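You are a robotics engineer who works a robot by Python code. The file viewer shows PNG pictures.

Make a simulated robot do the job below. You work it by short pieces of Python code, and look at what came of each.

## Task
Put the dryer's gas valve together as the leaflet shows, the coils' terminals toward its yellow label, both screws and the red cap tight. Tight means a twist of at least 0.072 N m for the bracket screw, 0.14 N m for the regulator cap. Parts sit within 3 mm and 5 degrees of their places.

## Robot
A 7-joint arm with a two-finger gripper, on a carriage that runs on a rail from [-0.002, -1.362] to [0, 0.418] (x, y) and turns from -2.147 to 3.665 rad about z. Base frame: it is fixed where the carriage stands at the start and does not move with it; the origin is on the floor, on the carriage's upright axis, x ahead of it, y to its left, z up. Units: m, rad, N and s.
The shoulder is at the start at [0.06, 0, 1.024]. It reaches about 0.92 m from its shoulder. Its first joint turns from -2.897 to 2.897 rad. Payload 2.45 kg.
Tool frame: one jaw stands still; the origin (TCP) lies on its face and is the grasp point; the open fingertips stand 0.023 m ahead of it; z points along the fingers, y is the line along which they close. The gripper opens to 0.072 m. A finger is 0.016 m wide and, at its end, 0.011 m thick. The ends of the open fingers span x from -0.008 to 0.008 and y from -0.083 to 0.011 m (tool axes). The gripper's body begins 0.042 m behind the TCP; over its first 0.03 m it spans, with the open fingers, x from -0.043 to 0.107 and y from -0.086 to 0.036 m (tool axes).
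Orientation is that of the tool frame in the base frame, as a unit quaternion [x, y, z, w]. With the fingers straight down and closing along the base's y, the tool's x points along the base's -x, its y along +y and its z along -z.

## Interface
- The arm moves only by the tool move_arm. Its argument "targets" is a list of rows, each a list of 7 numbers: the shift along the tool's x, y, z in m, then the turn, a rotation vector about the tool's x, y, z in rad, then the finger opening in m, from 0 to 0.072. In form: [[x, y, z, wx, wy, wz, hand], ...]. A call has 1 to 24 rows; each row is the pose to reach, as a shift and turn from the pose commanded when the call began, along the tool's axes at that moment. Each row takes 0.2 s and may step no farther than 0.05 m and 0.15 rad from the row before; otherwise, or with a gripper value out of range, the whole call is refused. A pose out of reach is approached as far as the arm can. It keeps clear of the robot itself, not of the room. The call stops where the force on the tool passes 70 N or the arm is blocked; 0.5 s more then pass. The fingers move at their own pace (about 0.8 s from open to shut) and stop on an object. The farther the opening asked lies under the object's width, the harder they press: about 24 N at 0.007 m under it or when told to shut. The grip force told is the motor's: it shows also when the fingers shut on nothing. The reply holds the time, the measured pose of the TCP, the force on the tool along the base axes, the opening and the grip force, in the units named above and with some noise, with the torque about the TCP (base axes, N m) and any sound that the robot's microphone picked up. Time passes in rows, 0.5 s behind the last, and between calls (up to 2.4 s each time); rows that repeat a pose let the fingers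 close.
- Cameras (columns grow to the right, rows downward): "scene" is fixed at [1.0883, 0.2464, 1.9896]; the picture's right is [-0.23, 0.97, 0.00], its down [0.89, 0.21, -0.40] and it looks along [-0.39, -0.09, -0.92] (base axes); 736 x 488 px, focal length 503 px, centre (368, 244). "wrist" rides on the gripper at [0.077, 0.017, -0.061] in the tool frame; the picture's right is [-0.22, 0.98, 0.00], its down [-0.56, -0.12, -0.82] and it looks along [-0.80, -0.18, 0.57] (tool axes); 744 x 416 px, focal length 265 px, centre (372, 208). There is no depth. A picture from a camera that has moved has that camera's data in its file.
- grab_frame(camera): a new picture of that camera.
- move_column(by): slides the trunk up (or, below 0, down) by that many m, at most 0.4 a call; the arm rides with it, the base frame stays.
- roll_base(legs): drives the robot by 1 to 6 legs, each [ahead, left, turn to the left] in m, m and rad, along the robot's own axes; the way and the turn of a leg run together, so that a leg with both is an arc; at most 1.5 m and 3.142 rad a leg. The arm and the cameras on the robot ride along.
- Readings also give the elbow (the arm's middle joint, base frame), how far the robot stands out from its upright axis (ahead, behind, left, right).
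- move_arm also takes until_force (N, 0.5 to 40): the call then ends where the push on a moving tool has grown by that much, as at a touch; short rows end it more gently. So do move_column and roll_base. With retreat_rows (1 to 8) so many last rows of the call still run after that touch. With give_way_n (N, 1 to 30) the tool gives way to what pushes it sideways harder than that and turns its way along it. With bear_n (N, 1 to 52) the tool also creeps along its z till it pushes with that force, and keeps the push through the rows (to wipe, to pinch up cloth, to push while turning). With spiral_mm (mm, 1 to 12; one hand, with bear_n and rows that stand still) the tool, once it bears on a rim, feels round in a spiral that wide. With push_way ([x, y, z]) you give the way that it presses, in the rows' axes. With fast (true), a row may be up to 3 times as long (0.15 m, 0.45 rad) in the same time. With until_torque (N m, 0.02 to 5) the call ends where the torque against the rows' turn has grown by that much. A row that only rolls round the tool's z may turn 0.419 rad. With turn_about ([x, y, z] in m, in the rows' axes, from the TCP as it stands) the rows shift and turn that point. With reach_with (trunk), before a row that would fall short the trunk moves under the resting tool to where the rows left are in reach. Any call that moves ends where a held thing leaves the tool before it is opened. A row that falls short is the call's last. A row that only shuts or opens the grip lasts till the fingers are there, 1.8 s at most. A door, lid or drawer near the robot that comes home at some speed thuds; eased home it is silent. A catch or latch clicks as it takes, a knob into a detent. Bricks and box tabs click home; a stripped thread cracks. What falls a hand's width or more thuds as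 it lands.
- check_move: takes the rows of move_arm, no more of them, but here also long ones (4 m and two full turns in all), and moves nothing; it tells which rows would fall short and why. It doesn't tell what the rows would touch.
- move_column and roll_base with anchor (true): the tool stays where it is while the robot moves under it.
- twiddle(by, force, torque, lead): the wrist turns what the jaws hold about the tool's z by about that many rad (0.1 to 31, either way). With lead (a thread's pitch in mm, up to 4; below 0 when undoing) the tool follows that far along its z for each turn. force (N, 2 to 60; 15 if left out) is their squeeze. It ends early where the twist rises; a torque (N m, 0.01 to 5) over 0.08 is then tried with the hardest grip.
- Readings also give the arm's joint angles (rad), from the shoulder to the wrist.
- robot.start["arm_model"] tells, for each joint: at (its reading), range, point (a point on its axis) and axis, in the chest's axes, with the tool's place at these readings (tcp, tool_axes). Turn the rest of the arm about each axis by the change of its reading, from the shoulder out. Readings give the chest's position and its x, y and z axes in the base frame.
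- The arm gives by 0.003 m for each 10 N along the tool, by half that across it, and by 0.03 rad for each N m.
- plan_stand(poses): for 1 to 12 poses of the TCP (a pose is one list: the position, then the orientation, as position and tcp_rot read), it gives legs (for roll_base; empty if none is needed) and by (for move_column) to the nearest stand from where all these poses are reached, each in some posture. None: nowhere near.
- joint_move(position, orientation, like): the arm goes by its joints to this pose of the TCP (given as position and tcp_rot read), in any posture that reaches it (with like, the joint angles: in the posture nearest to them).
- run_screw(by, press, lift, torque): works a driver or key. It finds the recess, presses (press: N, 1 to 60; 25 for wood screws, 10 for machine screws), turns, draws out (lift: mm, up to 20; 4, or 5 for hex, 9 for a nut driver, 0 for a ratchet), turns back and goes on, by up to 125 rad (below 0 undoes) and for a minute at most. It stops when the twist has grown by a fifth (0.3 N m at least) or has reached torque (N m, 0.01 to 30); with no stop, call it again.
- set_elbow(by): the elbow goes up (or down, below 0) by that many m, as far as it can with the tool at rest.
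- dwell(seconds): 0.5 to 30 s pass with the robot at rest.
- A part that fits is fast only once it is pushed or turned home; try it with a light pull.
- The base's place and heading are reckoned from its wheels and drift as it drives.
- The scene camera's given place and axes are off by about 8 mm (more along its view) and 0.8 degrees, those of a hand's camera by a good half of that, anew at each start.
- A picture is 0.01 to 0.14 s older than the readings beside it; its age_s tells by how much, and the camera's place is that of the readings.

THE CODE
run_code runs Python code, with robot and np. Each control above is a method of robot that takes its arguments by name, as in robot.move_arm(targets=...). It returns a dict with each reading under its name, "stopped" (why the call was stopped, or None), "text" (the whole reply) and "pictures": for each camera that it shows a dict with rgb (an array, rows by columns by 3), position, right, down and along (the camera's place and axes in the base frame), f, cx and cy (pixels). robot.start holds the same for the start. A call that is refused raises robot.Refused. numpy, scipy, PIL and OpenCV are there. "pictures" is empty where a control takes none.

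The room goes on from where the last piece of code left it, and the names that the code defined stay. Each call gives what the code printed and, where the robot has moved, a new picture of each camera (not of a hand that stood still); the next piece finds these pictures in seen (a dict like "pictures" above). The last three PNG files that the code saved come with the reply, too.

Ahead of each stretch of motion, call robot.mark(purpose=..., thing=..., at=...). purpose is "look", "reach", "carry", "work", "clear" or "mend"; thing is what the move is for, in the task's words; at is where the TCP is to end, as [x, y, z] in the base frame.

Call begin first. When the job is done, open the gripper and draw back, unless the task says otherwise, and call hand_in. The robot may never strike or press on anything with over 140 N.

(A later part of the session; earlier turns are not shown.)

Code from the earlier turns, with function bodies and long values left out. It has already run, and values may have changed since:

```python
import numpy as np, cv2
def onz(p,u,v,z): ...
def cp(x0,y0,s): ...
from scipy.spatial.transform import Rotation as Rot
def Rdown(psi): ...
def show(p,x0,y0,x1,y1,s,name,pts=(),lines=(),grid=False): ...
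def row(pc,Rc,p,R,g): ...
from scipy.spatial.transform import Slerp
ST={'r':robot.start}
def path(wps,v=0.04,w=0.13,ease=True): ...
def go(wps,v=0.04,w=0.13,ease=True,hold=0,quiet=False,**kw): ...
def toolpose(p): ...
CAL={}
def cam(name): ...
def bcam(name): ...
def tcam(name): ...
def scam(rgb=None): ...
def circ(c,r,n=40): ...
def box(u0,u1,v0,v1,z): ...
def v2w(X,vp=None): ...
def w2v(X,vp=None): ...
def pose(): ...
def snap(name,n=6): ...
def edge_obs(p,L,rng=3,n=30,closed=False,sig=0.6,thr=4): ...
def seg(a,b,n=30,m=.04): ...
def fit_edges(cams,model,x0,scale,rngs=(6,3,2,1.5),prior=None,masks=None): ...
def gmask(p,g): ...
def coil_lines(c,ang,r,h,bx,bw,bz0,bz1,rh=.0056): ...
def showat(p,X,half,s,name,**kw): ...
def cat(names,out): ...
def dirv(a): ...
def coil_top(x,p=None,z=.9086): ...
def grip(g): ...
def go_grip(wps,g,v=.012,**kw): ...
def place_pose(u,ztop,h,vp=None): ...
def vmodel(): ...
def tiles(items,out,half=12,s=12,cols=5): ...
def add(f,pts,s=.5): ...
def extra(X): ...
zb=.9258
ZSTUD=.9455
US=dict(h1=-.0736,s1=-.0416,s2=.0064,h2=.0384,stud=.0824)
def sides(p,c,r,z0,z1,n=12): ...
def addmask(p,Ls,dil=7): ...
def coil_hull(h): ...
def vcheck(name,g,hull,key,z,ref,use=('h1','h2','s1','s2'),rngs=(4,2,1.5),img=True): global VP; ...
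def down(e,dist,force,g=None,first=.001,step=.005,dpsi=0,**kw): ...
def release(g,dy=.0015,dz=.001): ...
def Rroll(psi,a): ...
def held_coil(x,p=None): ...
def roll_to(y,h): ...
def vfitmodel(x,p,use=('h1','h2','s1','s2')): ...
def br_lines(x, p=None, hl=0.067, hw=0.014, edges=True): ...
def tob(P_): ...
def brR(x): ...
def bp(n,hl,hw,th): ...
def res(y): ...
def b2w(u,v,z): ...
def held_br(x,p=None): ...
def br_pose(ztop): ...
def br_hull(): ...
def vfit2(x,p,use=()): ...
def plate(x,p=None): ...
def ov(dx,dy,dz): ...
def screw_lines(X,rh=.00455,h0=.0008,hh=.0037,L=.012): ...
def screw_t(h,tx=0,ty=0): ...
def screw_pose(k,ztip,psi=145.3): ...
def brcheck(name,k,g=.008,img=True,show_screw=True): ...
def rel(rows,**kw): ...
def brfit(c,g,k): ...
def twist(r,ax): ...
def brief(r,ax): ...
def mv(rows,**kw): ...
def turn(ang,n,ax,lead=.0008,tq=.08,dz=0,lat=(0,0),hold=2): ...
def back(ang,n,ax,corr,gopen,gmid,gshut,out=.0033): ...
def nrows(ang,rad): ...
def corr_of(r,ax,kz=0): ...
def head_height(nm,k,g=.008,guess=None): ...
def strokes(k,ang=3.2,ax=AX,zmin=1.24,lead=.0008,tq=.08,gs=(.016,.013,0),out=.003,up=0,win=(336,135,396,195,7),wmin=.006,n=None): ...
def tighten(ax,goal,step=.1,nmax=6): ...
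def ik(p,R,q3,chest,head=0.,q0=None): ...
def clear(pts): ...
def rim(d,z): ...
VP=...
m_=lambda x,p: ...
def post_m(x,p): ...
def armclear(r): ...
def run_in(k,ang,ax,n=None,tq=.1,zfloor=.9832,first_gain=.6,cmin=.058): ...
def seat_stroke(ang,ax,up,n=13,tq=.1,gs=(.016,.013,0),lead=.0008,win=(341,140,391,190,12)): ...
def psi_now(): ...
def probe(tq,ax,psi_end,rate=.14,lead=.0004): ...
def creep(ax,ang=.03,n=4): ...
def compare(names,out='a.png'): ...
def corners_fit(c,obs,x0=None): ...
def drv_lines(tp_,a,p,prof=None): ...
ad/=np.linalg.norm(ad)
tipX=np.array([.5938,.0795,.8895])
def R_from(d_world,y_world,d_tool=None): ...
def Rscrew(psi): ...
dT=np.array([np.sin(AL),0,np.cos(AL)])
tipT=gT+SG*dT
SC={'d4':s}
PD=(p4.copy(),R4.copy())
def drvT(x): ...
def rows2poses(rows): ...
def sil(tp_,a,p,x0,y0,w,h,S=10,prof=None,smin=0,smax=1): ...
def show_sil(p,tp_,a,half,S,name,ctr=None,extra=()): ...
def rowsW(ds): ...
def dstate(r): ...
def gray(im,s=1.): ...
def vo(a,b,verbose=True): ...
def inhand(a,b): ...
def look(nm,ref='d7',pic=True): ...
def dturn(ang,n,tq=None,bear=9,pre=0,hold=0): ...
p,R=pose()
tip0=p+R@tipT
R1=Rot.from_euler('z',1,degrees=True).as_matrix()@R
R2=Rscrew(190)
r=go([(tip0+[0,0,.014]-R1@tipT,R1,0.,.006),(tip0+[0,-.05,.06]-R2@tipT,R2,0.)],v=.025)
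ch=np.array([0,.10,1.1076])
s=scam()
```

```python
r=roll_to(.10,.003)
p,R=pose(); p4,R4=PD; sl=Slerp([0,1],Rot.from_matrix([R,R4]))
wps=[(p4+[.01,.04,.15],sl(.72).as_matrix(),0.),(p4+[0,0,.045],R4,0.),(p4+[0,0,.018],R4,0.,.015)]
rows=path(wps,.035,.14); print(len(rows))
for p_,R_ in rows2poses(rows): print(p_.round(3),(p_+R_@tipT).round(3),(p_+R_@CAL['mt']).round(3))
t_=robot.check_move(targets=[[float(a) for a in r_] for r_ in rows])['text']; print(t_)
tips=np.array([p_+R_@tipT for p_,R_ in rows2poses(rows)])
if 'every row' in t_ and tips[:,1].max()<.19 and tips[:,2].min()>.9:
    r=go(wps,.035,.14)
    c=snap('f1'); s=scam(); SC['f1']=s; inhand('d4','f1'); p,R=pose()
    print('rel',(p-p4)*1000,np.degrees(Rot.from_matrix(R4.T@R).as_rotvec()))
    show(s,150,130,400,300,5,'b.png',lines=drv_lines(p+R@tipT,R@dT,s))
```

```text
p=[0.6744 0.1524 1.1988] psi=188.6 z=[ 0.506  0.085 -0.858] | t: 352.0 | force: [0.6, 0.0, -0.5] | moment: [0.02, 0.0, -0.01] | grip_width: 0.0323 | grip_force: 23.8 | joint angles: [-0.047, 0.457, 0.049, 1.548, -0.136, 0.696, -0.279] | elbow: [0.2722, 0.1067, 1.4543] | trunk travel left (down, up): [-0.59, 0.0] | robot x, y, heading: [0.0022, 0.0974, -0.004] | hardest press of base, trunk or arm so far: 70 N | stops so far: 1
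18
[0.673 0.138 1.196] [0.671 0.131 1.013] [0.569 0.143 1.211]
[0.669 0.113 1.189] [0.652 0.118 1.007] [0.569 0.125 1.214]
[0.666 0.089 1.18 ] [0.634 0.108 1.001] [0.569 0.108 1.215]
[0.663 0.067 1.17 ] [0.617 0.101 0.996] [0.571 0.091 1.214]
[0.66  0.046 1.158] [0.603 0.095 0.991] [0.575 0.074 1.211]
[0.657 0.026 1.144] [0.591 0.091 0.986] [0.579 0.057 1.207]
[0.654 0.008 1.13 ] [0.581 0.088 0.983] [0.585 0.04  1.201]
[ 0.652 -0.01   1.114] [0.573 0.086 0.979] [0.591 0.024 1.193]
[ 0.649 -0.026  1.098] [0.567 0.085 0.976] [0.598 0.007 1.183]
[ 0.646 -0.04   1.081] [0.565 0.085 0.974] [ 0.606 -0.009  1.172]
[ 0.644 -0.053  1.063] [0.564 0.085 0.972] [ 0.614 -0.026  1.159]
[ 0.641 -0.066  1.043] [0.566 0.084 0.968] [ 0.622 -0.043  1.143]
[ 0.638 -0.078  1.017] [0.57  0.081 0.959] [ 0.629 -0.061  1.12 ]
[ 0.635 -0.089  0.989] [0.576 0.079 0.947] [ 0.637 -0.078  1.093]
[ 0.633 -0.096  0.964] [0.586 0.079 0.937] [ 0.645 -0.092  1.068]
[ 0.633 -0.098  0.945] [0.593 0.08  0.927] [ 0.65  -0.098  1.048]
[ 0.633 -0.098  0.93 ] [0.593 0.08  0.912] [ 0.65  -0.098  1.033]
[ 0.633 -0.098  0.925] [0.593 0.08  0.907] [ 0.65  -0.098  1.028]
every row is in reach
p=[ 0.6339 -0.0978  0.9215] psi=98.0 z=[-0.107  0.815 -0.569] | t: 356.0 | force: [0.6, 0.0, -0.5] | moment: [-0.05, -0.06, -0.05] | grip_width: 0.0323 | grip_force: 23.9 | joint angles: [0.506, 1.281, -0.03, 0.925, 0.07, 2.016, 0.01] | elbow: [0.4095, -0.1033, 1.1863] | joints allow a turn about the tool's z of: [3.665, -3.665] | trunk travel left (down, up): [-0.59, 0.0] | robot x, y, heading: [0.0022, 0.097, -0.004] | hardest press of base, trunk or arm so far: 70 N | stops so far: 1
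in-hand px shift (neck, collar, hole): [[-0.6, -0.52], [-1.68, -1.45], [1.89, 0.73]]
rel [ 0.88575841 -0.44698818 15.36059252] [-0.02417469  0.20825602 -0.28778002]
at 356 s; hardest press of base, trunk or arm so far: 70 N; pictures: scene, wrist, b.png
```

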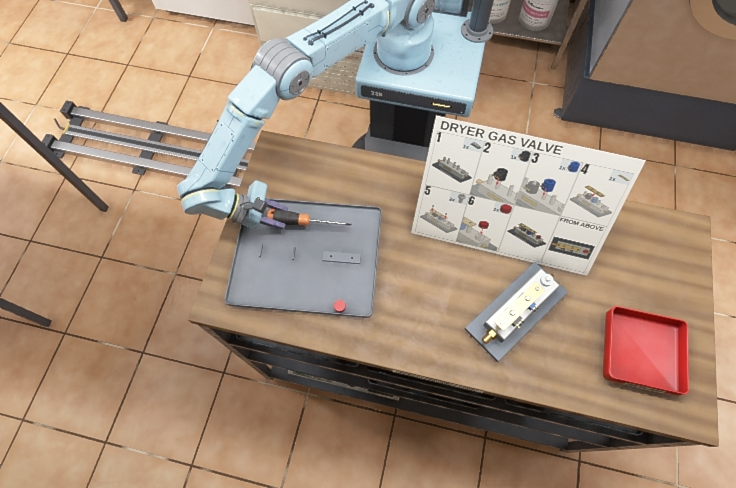

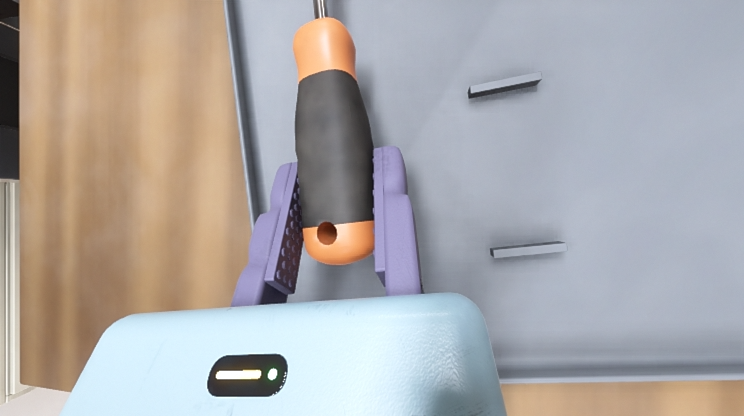

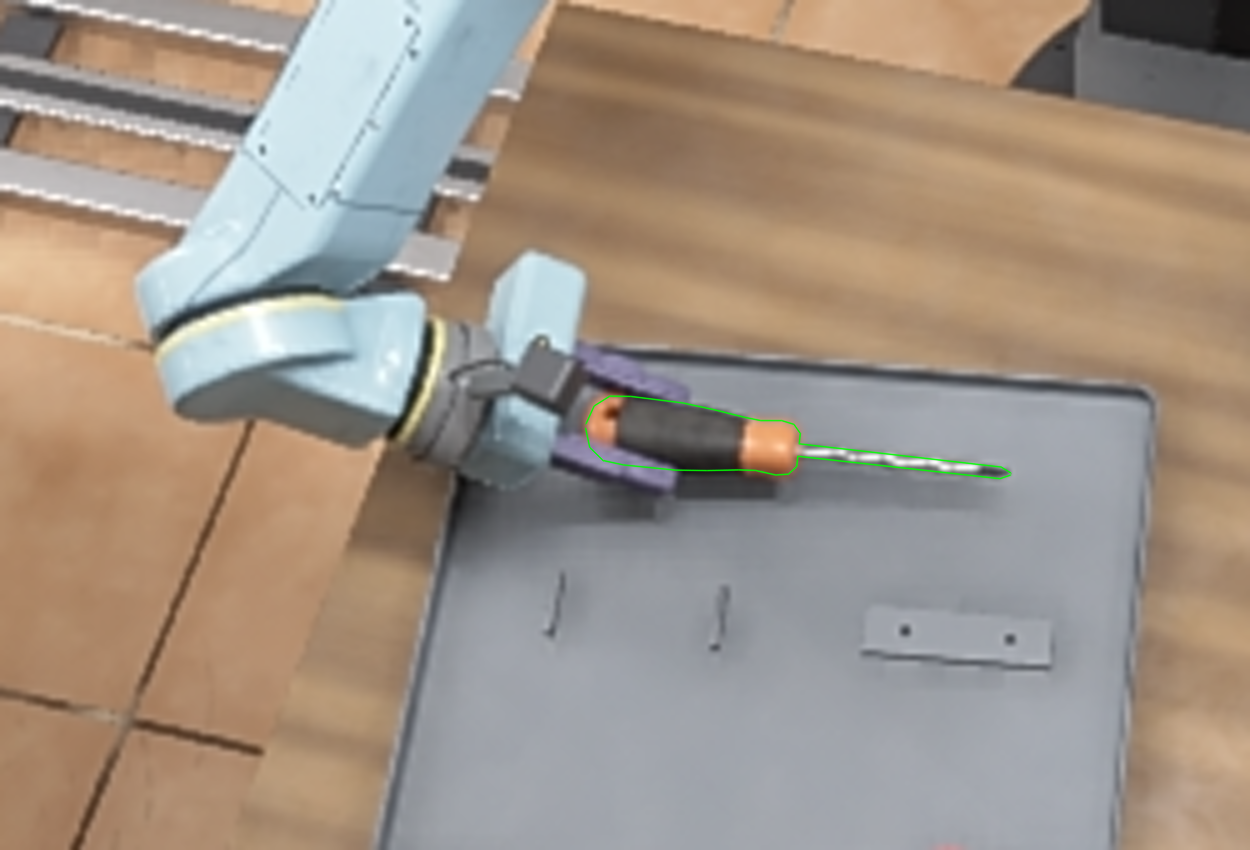

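```python
r=mv(rowsW([[0,0,-d] for d in (.004,.008,.011,.013,.0145,.016,.0175,.019)]),until_force=2.5); p,R=pose(); print((p-p4)*1000,r['force'],r['stopped'])
if abs((p-p4)[2])<.003:
    robot.mark(purpose='clear',thing='screwdriver',at=[float(a) for a in p+[0,0,.06]])
    r=mv([[0,0,0,0,0,0,.046],[0,.004,0,0,0,0,.046]]); print(r['force'],r['grip_width'])
    c=snap('f2'); s=scam()
    show(s,150,130,400,330,5,'b.png',lines=drv_lines(tipX,ad,s)+[circ(CAL['X']['cap'],.0135)])
```

```text
[ 1.88917742 -0.93205772 -1.36824082] [0.3, -0.9, -0.2] stopped in row 8: the force on the tool changed by as much as was asked; the commanded pose now lies on the row's line, as far along as the tool got
[0.2, 0.0, 0.7] 0.0464
at 359 s; hardest press of base, trunk or arm so far: 70 N; pictures: scene, wrist, b.png
```

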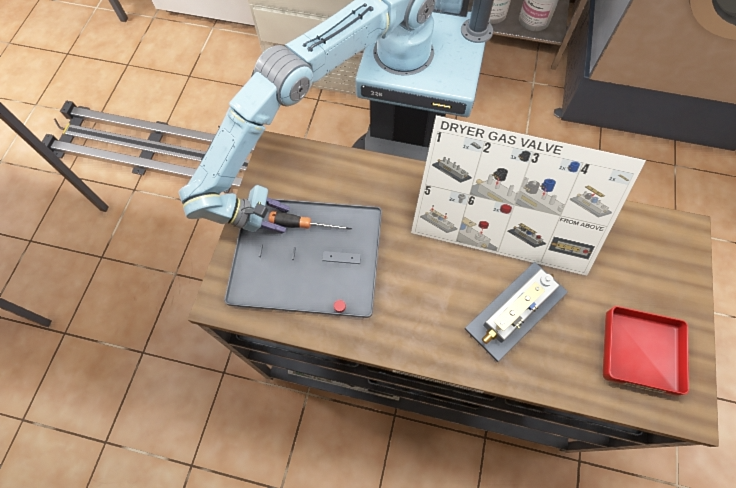

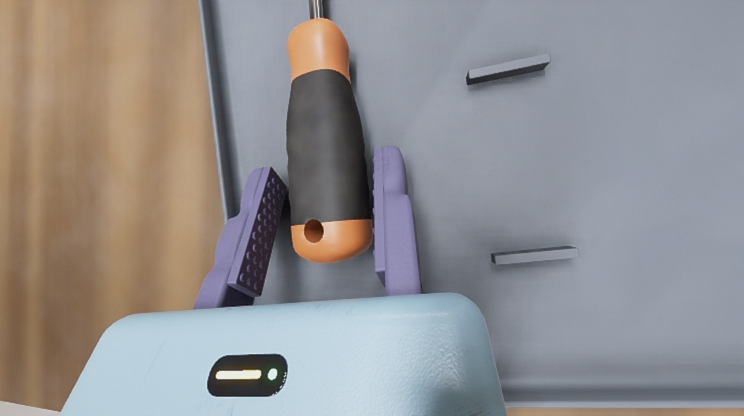

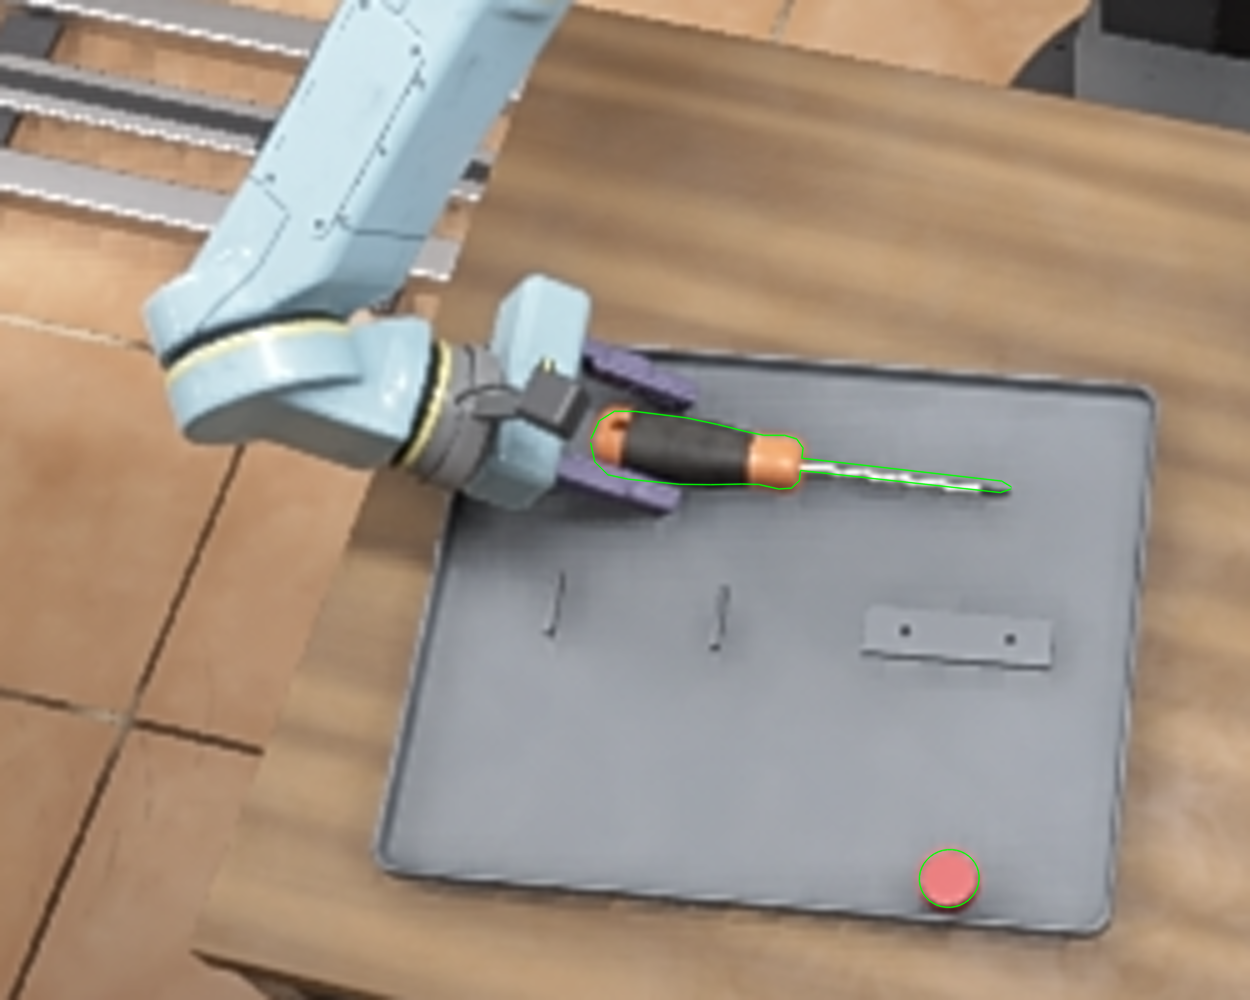

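```python
f_=cp(150,130,5)
for X,Y in ((420,882),(940,924),(1080,935)): print('rim',onz(s,*f_(X,Y),.892).round(4))
CP=CAL['X']['cap'].copy(); RC=.0135
p,R=pose(); Rc=Rdown(200); sl=Slerp([0,1],Rot.from_matrix([R,Rc]))
tc=CP+RC*Rc[:,1]; tc[2]=.8865+.0237; print(tc)
wps=[(p+[0,0,.045],R,.046),(np.array([.70,-.01,1.0]),sl(.55).as_matrix(),.04),(tc+.004*Rc[:,1]+[-.003,0,.035],Rc,.036)]
rows=path(wps,.035,.14); print(len(rows))
print(robot.check_move(targets=[[float(a) for a in r_] for r_ in rows+[row(p,R,tc+.004*Rc[:,1],Rc,.036),row(p,R,tc,Rc,.036),row(p,R,tc+[.003,0,0],Rc,.036),row(p,R,tc+[.006,0,0],Rc,.036)]])['text'])
ch=np.array(ST['r']['chest position']); print(ch)
for q3 in (0,-.3,.3):
    q,pts,err=ik(tc,Rc,q3,ch,-.004); print(q.round(2),err,clear(pts))
STUD=v2w([US['stud'],0,ZSTUD]); print(STUD)
for psi in (290,250,200,150,110):
    Rr=Rdown(psi); t_=STUD+RC*Rr[:,1]; t_[2]=.941+.0237
    print(psi,[round(clear(ik(t_,Rr,q3,np.array([0,.41,1.1076]),.01)[1]),3) for q3 in (-.5,-.25,0,.25,.5)])
```

```text
rim [ 0.8477 -0.1338  0.892 ]
rim [0.8131 0.1014 0.892 ]
rim [0.8037 0.1639 0.892 ]
[0.78814058 0.11315139 0.9102    ]
17
every row is in reach
[-6.0000e-04  9.3600e-02  1.1071e+00]
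[-0.03  1.39  0.    0.45 -0.46  1.55 -0.78] 4.071598527806712e-11 0.12296944879813743
[-0.09  1.4  -0.3   0.45 -0.16  1.57 -0.86] 1.2885811328796961e-09 0.11201870612919144
[ 0.03  1.4   0.3   0.45 -0.77  1.57 -0.71] 1.6910558612838605e-09 0.13408297787288376
[0.64193078 0.53787316 0.9455    ]
290 [np.float64(0.114), np.float64(0.122), np.float64(0.126), np.float64(0.128), np.float64(0.127)]
250 [np.float64(0.113), np.float64(0.121), np.float64(0.125), np.float64(0.127), np.float64(0.126)]
200 [np.float64(0.113), np.float64(0.122), np.float64(0.126), np.float64(0.129), np.float64(0.128)]
150 [np.float64(0.115), np.float64(0.123), np.float64(0.128), np.float64(0.13), np.float64(0.129)]
110 [np.float64(0.116), np.float64(0.125), np.float64(0.13), np.float64(0.131), np.float64(0.129)]
at 359 s; hardest press of base, trunk or arm so far: 70 N; pictures: scene, wrist
```

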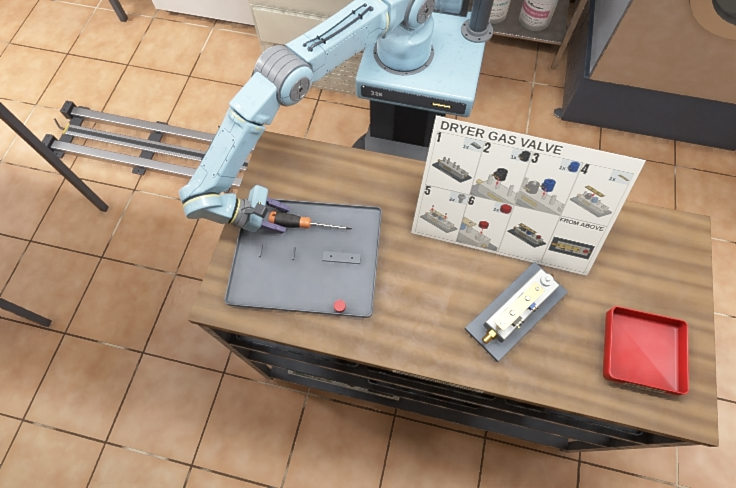

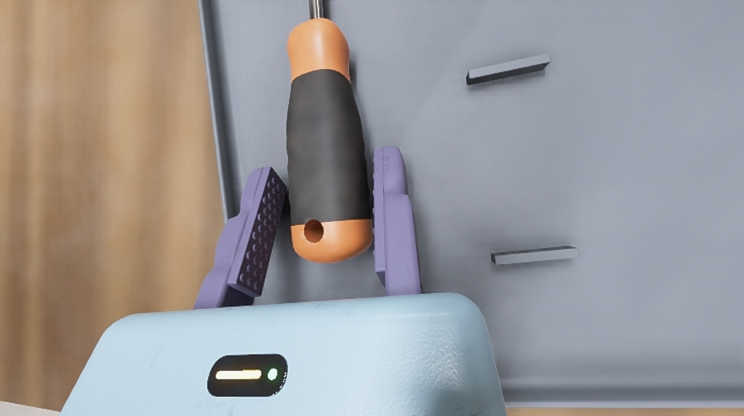

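```python
robot.mark(purpose='reach',thing='red cap',at=[float(a) for a in tc])
r=go(wps,.035,.14); print(armclear(r))
c=snap('g1'); s=scam()
def cap_m(x,p=None,h=.013): return [circ([x[0],x[1],x[2]],x[3]),circ([x[0],x[1],x[2]-h],x[3])]
showat(c,CP,80,6,'a.png',lines=cap_m([*CP,RC])); showat(c,CP,80,6,'b.png'); cat(['a.png','b.png'],'c.png')
```

```text
p=[0.782  0.1175 0.9453] psi=200.3 z=[ 0.002  0.    -1.   ] | t: 363.3 | force: [0.3, 0.1, -0.4] | moment: [-0.01, -0.01, -0.01] | grip_width: 0.0369 | grip_force: 0.1 | joint angles: [-0.01, 1.292, 0.093, 0.569, -0.538, 1.522, -0.735] | elbow: [0.4608, 0.1001, 1.1841] | joints allow a turn about the tool's z of: [4.014, -2.269] | trunk travel left (down, up): [-0.59, 0.0] | robot x, y, heading: [0.0022, 0.097, -0.004] | hardest press of base, trunk or arm so far: 70 N | stops so far: 1
0.1304
a.png cp (260, 59, 6)
b.png cp (260, 59, 6)
at 363 s; hardest press of base, trunk or arm so far: 70 N; pictures: scene, wrist, c.png
```

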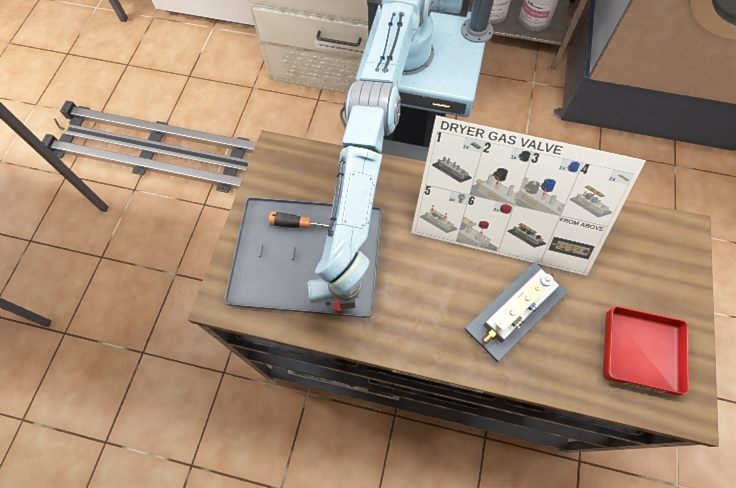

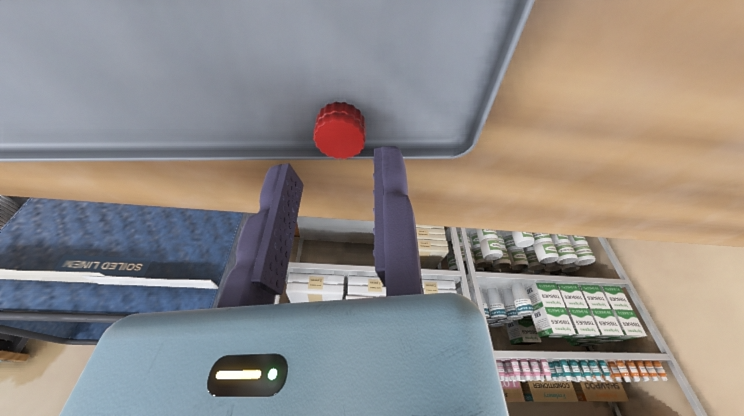

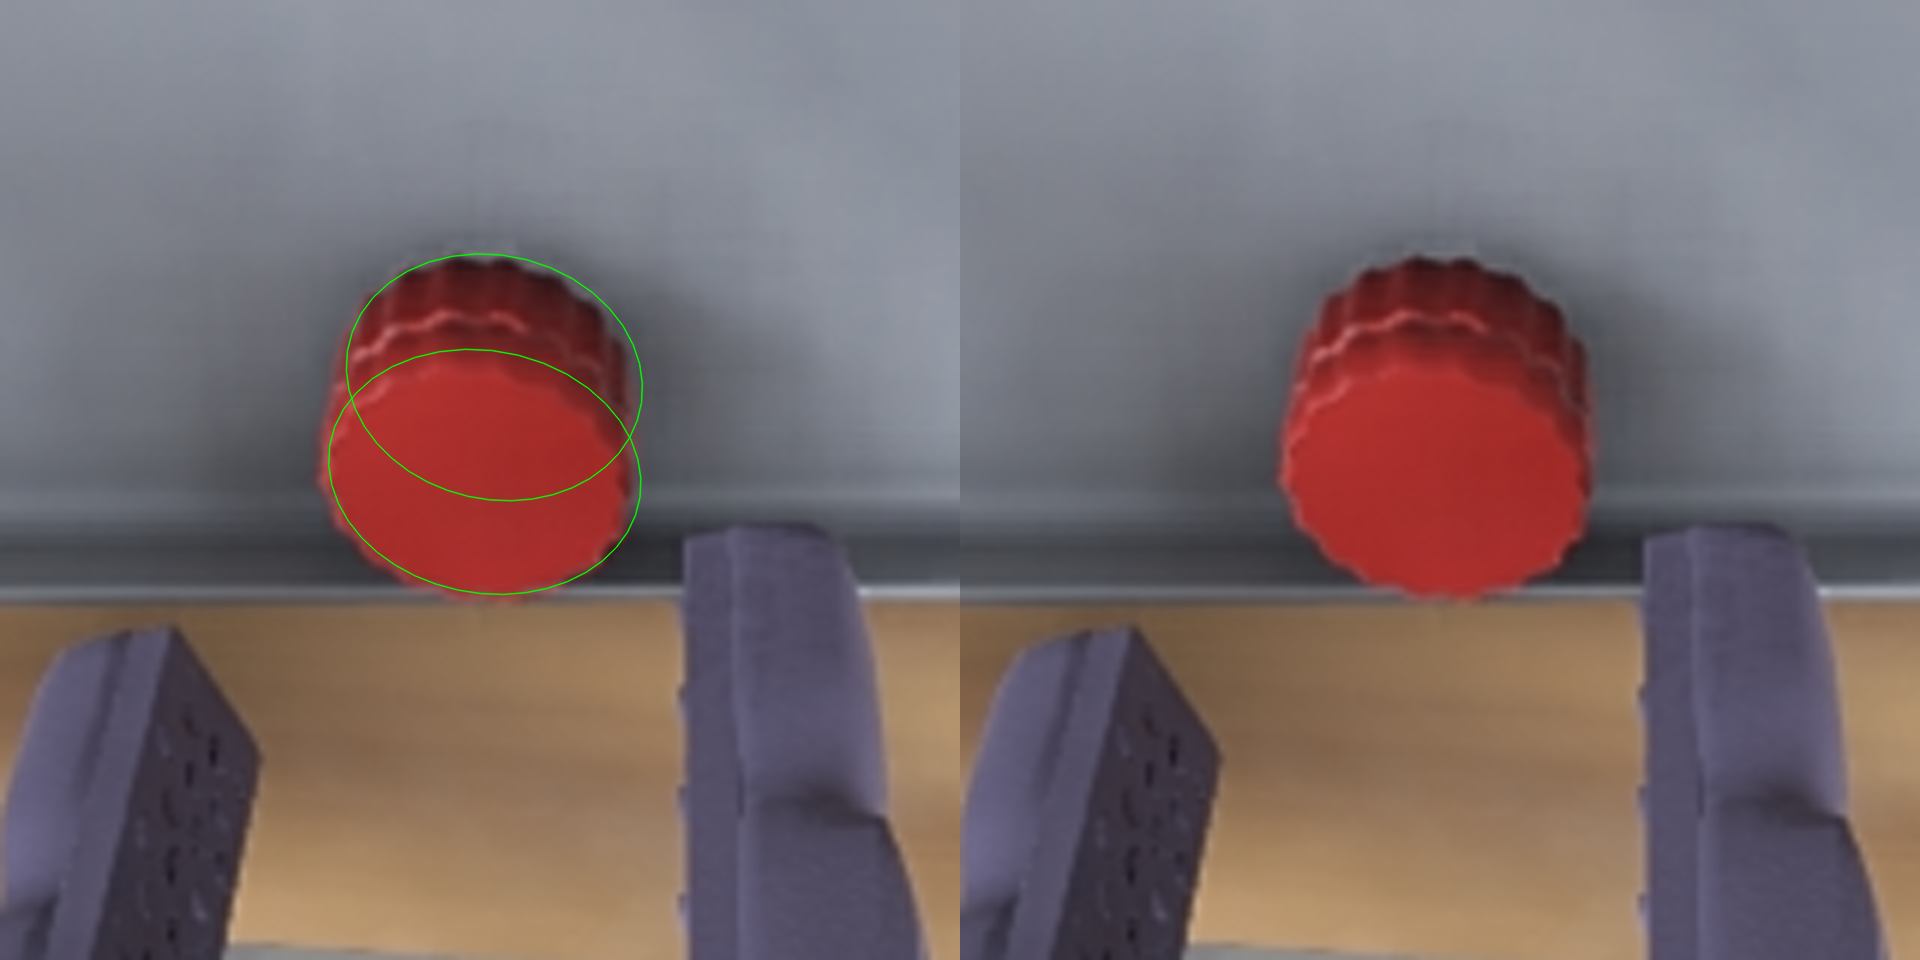

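```python
def arc(c_,r_,a0,a1,n=30,R=None):
    t=np.radians(np.linspace(a0,a1,n)); return np.array(c_)+np.stack([r_*np.cos(t),r_*np.sin(t),0*t],1)
def redim(c):
    q=c['rgb'].astype(float); m=np.clip((q[...,0]-q[...,1]*.5-q[...,2]*.5)/(q.sum(2)+20)*500,0,150); d=dict(c); d['rgb']=np.repeat(m[...,None],3,2).astype(np.uint8); return d
def cap_f(x,p):
    a=np.degrees(np.arctan2(*(p['position'][:2]-x[:2])[::-1]))
    return [arc([x[0],x[1],x[2]],x[3],a+95,a+265,60),arc([x[0],x[1],.884],x[4],a-75,a+75,60),arc([x[0],x[1],x[2]],x[3]-.0005,a-70,a+70,40)]
x=fit_edges([c],cap_f,[CP[0]+.0005,CP[1]-.0007,.898,.013,.0135],[.001]*5,rngs=(3,2,1.5))
showat(c,CP,50,10,'a.png',lines=cap_f(x,c)); CX=x
p,R=pose(); print(R.T@(np.r_[x[:2],.884]-p))
```

```text
fit [0.79279, 0.0997, 0.8979, 0.01324, 0.0129] n 151 inl 120 med 0.32 sd [0.00029, 6e-05, 0.00034, 7e-05, 0.00023]
a.png cp (290, 89, 10)
[-0.00361215 -0.02003118  0.0608362 ]
at 363 s; hardest press of base, trunk or arm so far: 70 N; pictures: a.png
```

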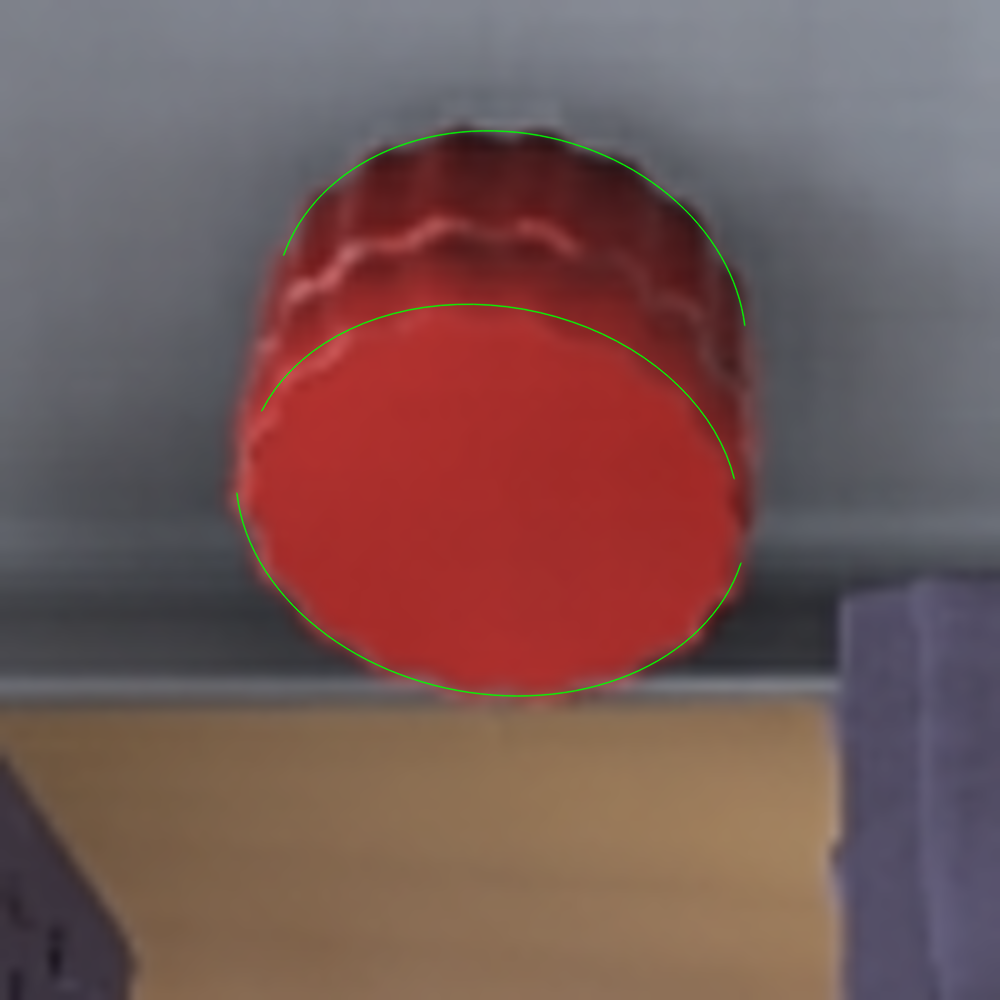

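```python
CP=np.array([.7927,.0997,.898]); tc=CP+RC*Rc[:,1]; tc[2]=.8868+.0237
r=go([(tc+.004*Rc[:,1]+[0,0,.016],Rc,.036,.008),(tc+.0035*Rc[:,1],Rc,.036,.005)],until_force=6,ease=False)
c=gmask(snap('g2'),.0369); p,R=pose()
def cap_g(x,p): return cap_f(np.r_[x[:2],CX[2:]],p)
x=fit_edges([c],cap_g,CP[:2],[.001]*2,rngs=(4,2,1.5))
showat(c,CP,60,8,'a.png',lines=cap_g(x,c)); print(R.T@(np.r_[x[:2],.884]-p),R[:,2])
```

```text
p=[0.7878 0.114  0.9087] psi=199.7 z=[-0.002 -0.    -1.   ] | t: 365.2 | force: [-0.6, 0.3, -0.5] | moment: [-0.03, 0.0, 0.04] | grip_width: 0.0369 | grip_force: 0.0 | joint angles: [-0.014, 1.403, 0.082, 0.429, -0.546, 1.566, -0.757] | elbow: [0.4641, 0.1014, 1.1368] | joints allow a turn about the tool's z of: [3.84, -2.269] | trunk travel left (down, up): [-0.59, 0.0] | robot x, y, heading: [0.0022, 0.097, -0.004] | hardest press of base, trunk or arm so far: 70 N | stops so far: 1
fit [0.79252, 0.09979] n 119 inl 80 med 0.37 sd [6e-05, 8e-05]
a.png cp (281, 126, 8)
[ 0.00082987 -0.01488107  0.02525938] [-2.92137674e-03 -2.81680100e-04 -9.99995693e-01]
at 365 s; hardest press of base, trunk or arm so far: 70 N; pictures: scene, wrist, a.png
```

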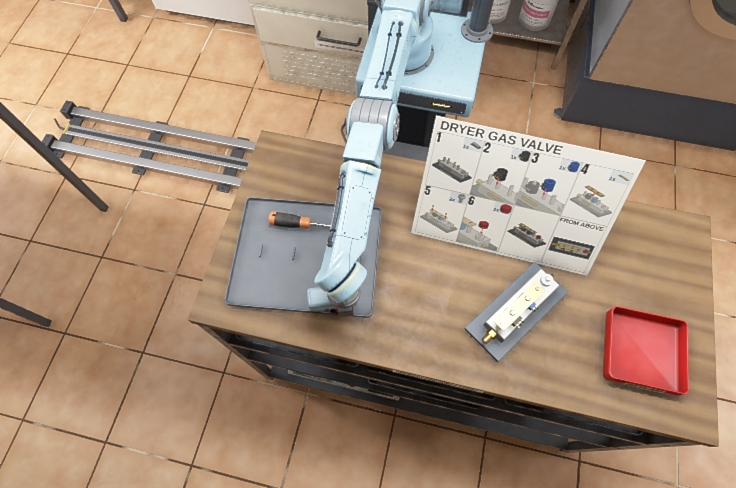

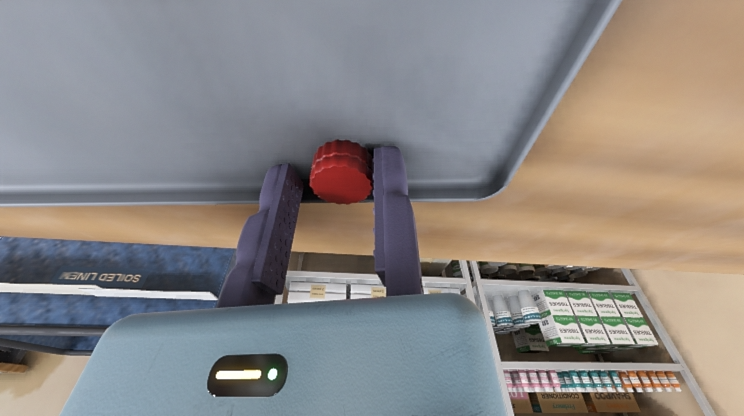

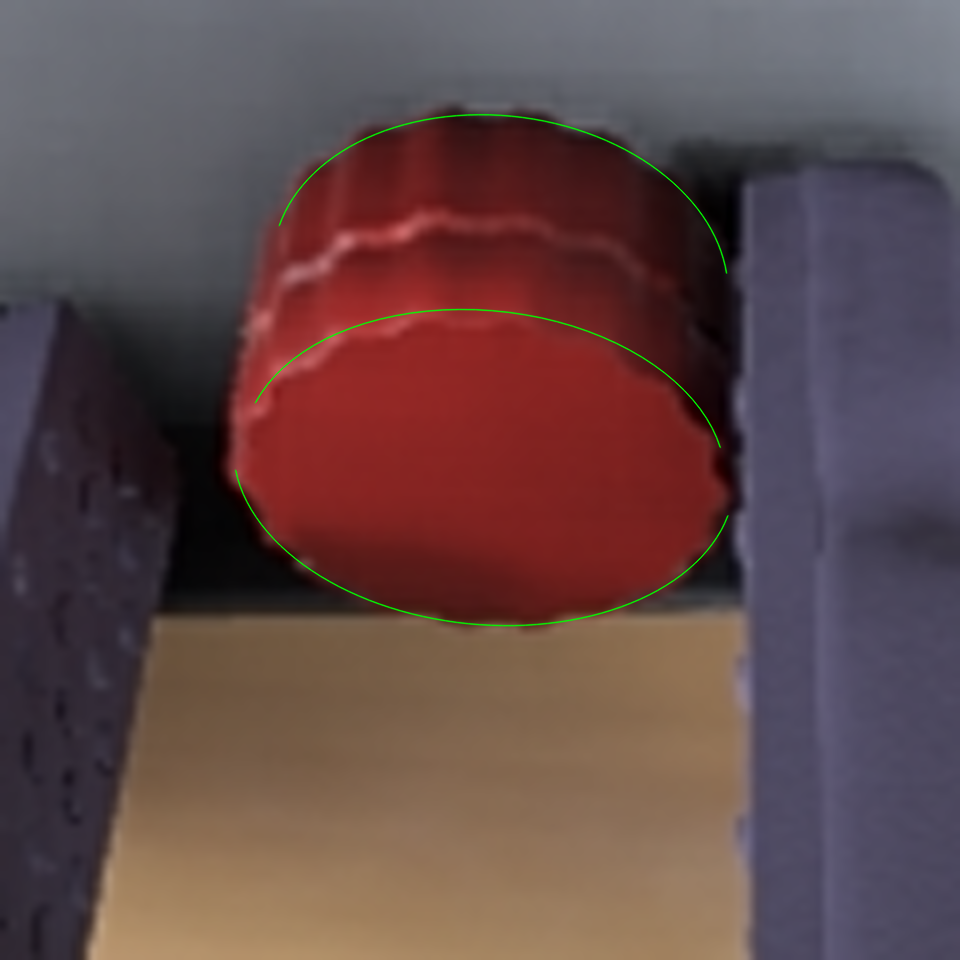

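```python
d=[.0006,-.001,-.0012]
r=mv([[*d,0,0,0,.033],[*d,0,0,0,.015]]); print(r['grip_width'],r['grip_force'],r['force'])
c=gmask(snap('g3'),r['grip_width']); p,R=pose()
x=fit_edges([c],cap_g,CP[:2],[.001]*2,rngs=(4,2,1.5)); capT=R.T@(np.r_[x[:2],.884]-p); print('cap bottom in tool',capT,'up',R.T@[0,0,1.])
showat(c,CP,60,8,'a.png',lines=cap_g(x,c))
if .022<r['grip_width']<.029:
    Rp=Rdown(288); tp_=STUD-Rp@capT
    robot.mark(purpose='carry',thing='red cap to the regulator',at=[float(a) for a in tp_])
    wps=[(p+[-.003,0,.035],R,.015),(np.array([tp_[0]+.005,tp_[1]-.313-.01,1.02]),Rp,.015)]
    r=go(wps,.025,.14); print(armclear(r))
    c=snap('g4'); show(c,281,126,401,246,8,'b.png'); cat(['a.png','b.png'],'c.png')
```

```text
0.0258 23.9 [-0.9, 0.0, 1.5]
fit [0.79208, 0.10137] n 87 inl 66 med 0.37 sd [6e-05, 0.0001]
cap bottom in tool [ 0.00025195 -0.01327116  0.02741856] up [ 0.00368383  0.00221805 -0.99999075]
a.png cp (282, 123, 8)
p=[0.6328 0.2107 1.0199] psi=288.0 z=[ 0.002  0.003 -1.   ] | t: 369.3 | force: [0.9, 1.0, -0.4] | moment: [0.01, -0.05, 0.02] | grip_width: 0.0258 | grip_force: 24.1 | joint angles: [0.044, 0.798, 0.41, 1.485, -0.656, 1.089, -1.707] | elbow: [0.3772, 0.0961, 1.364] | joints allow a turn about the tool's z of: [6.283, -1.571] | trunk travel left (down, up): [-0.59, 0.0] | robot x, y, heading: [0.0022, 0.097, -0.004] | hardest press of base, trunk or arm so far: 70 N | stops so far: 1
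0.1769
at 369 s; hardest press of base, trunk or arm so far: 70 N; pictures: scene, wrist, c.png
```

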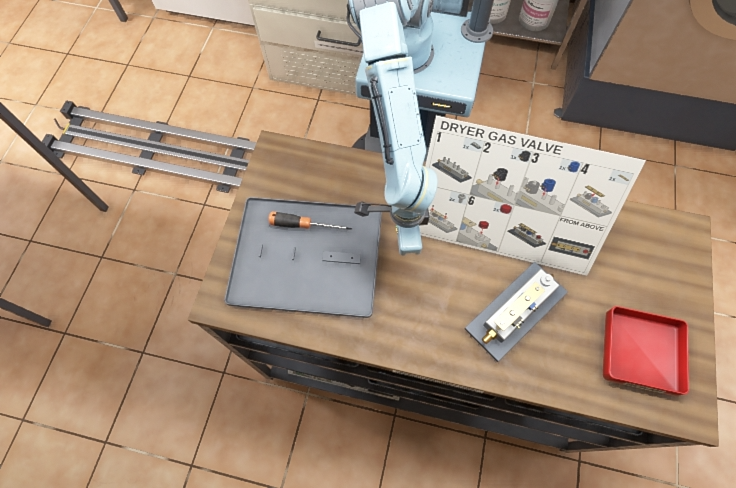

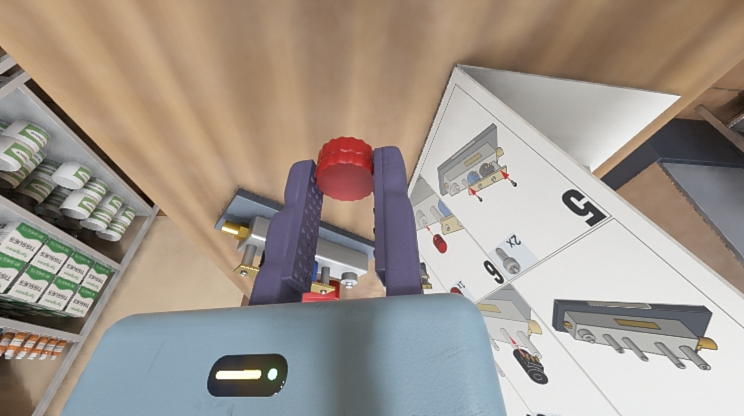

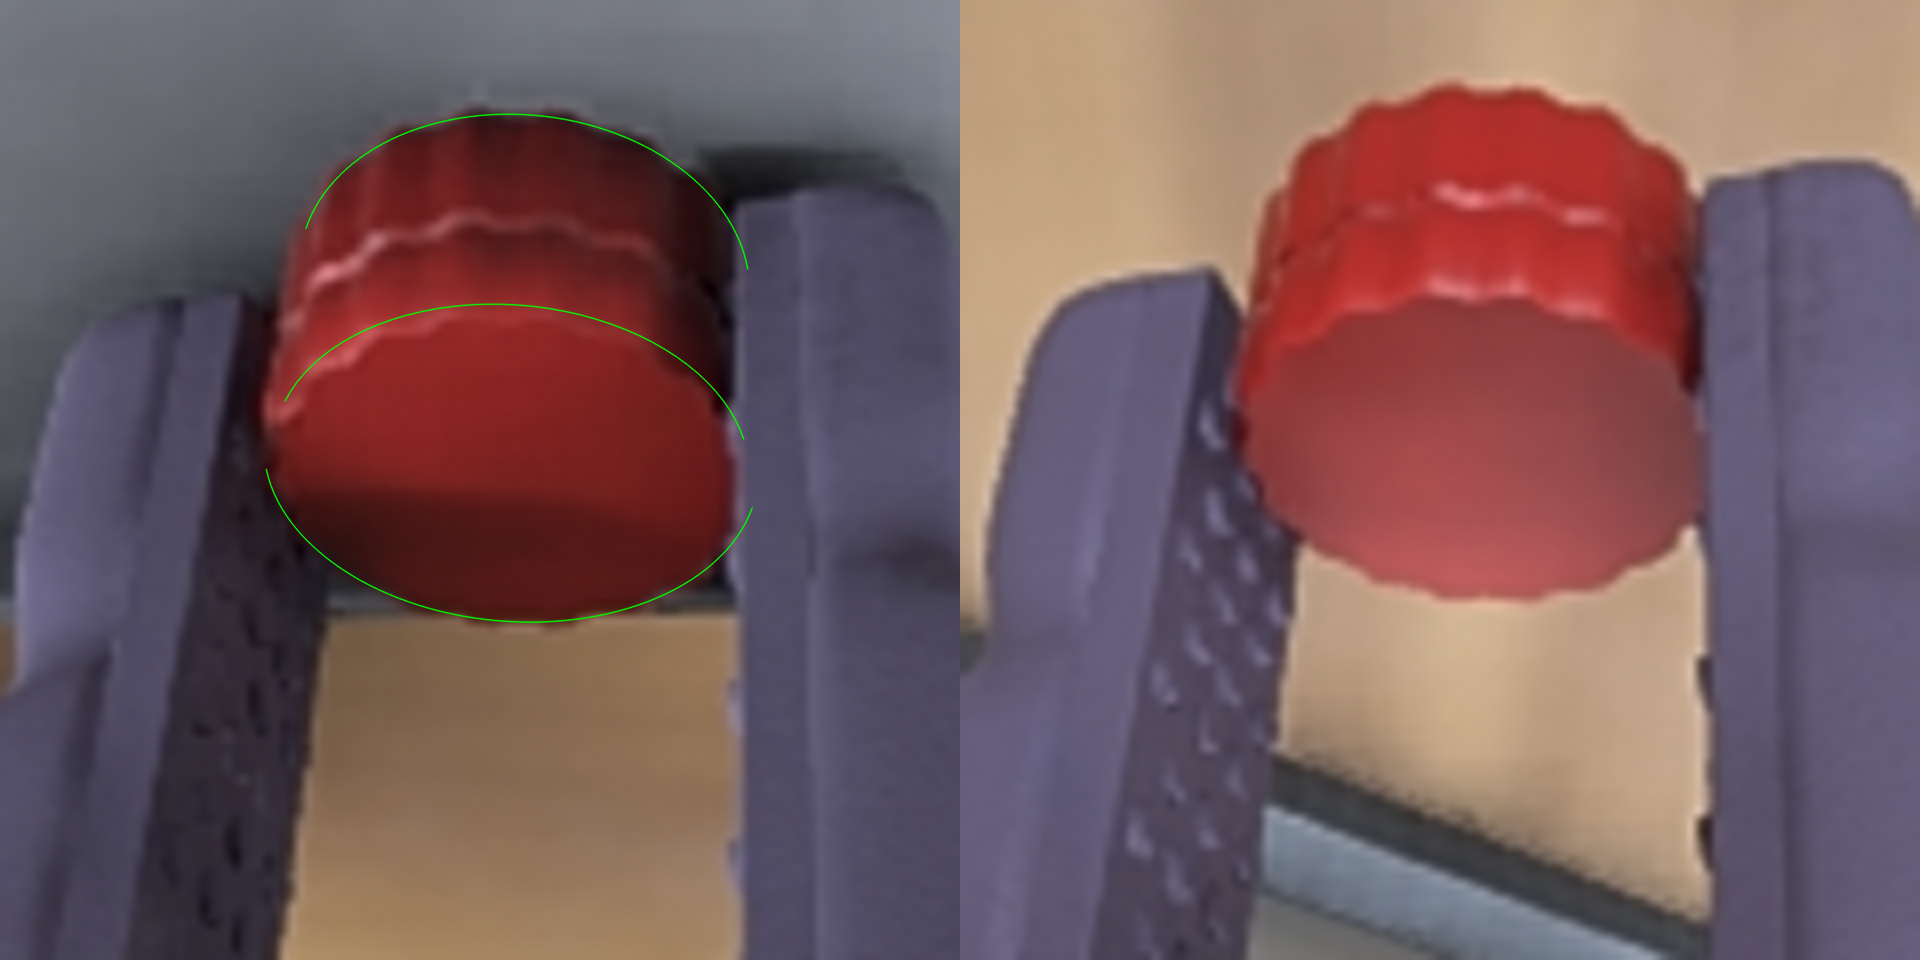

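```python
r=roll_to(.412,.004); print(armclear(r))
c=gmask(snap('g5'),.0258); p,R=pose()
def capL(cT=None):
    cT=capT if cT is None else cT
    return [circ(cT,.0137),circ(cT-[0,0,.014],.0137)]
addmask(c,capL())
def stud_m(x,p):
    a=np.degrees(np.arctan2(*(p['position'][:2]-x[:2])[::-1]))
    return [circ([x[0],x[1],ZSTUD],.0057),circ([x[0],x[1],.9378],.013),arc([x[0],x[1],zb],.013,a-80,a+80)]
show(c,0,0,744,416,2,'a.png',lines=stud_m(STUD[:2],c)+plate(VP))
showat(c,STUD,50,9,'b.png',lines=stud_m(STUD[:2],c)); showat(c,STUD,50,9,'c.png'); cat(['b.png','c.png'],'d.png')
print((p+R@capT-STUD)*1000)
```

```text
p=[0.6328 0.5246 1.0204] psi=288.7 z=[ 0.004 -0.005 -1.   ] | t: 371.6 | force: [0.8, 0.0, 0.5] | moment: [0.02, -0.01, 0.06] | grip_width: 0.0258 | grip_force: 23.9 | joint angles: [0.04, 0.798, 0.408, 1.485, -0.661, 1.091, -1.707] | elbow: [0.3771, 0.4094, 1.3623] | trunk travel left (down, up): [-0.59, 0.0] | robot x, y, heading: [-0.0007, 0.4019, 0.009] | hardest press of base, trunk or arm so far: 70 N | stops so far: 1
0.1562
b.png cp (307, 64, 9)
c.png cp (307, 64, 9)
[ 3.39931585 -9.47505006 47.49743779]
at 372 s; hardest press of base, trunk or arm so far: 70 N; pictures: scene, wrist, a.png, d.png
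```

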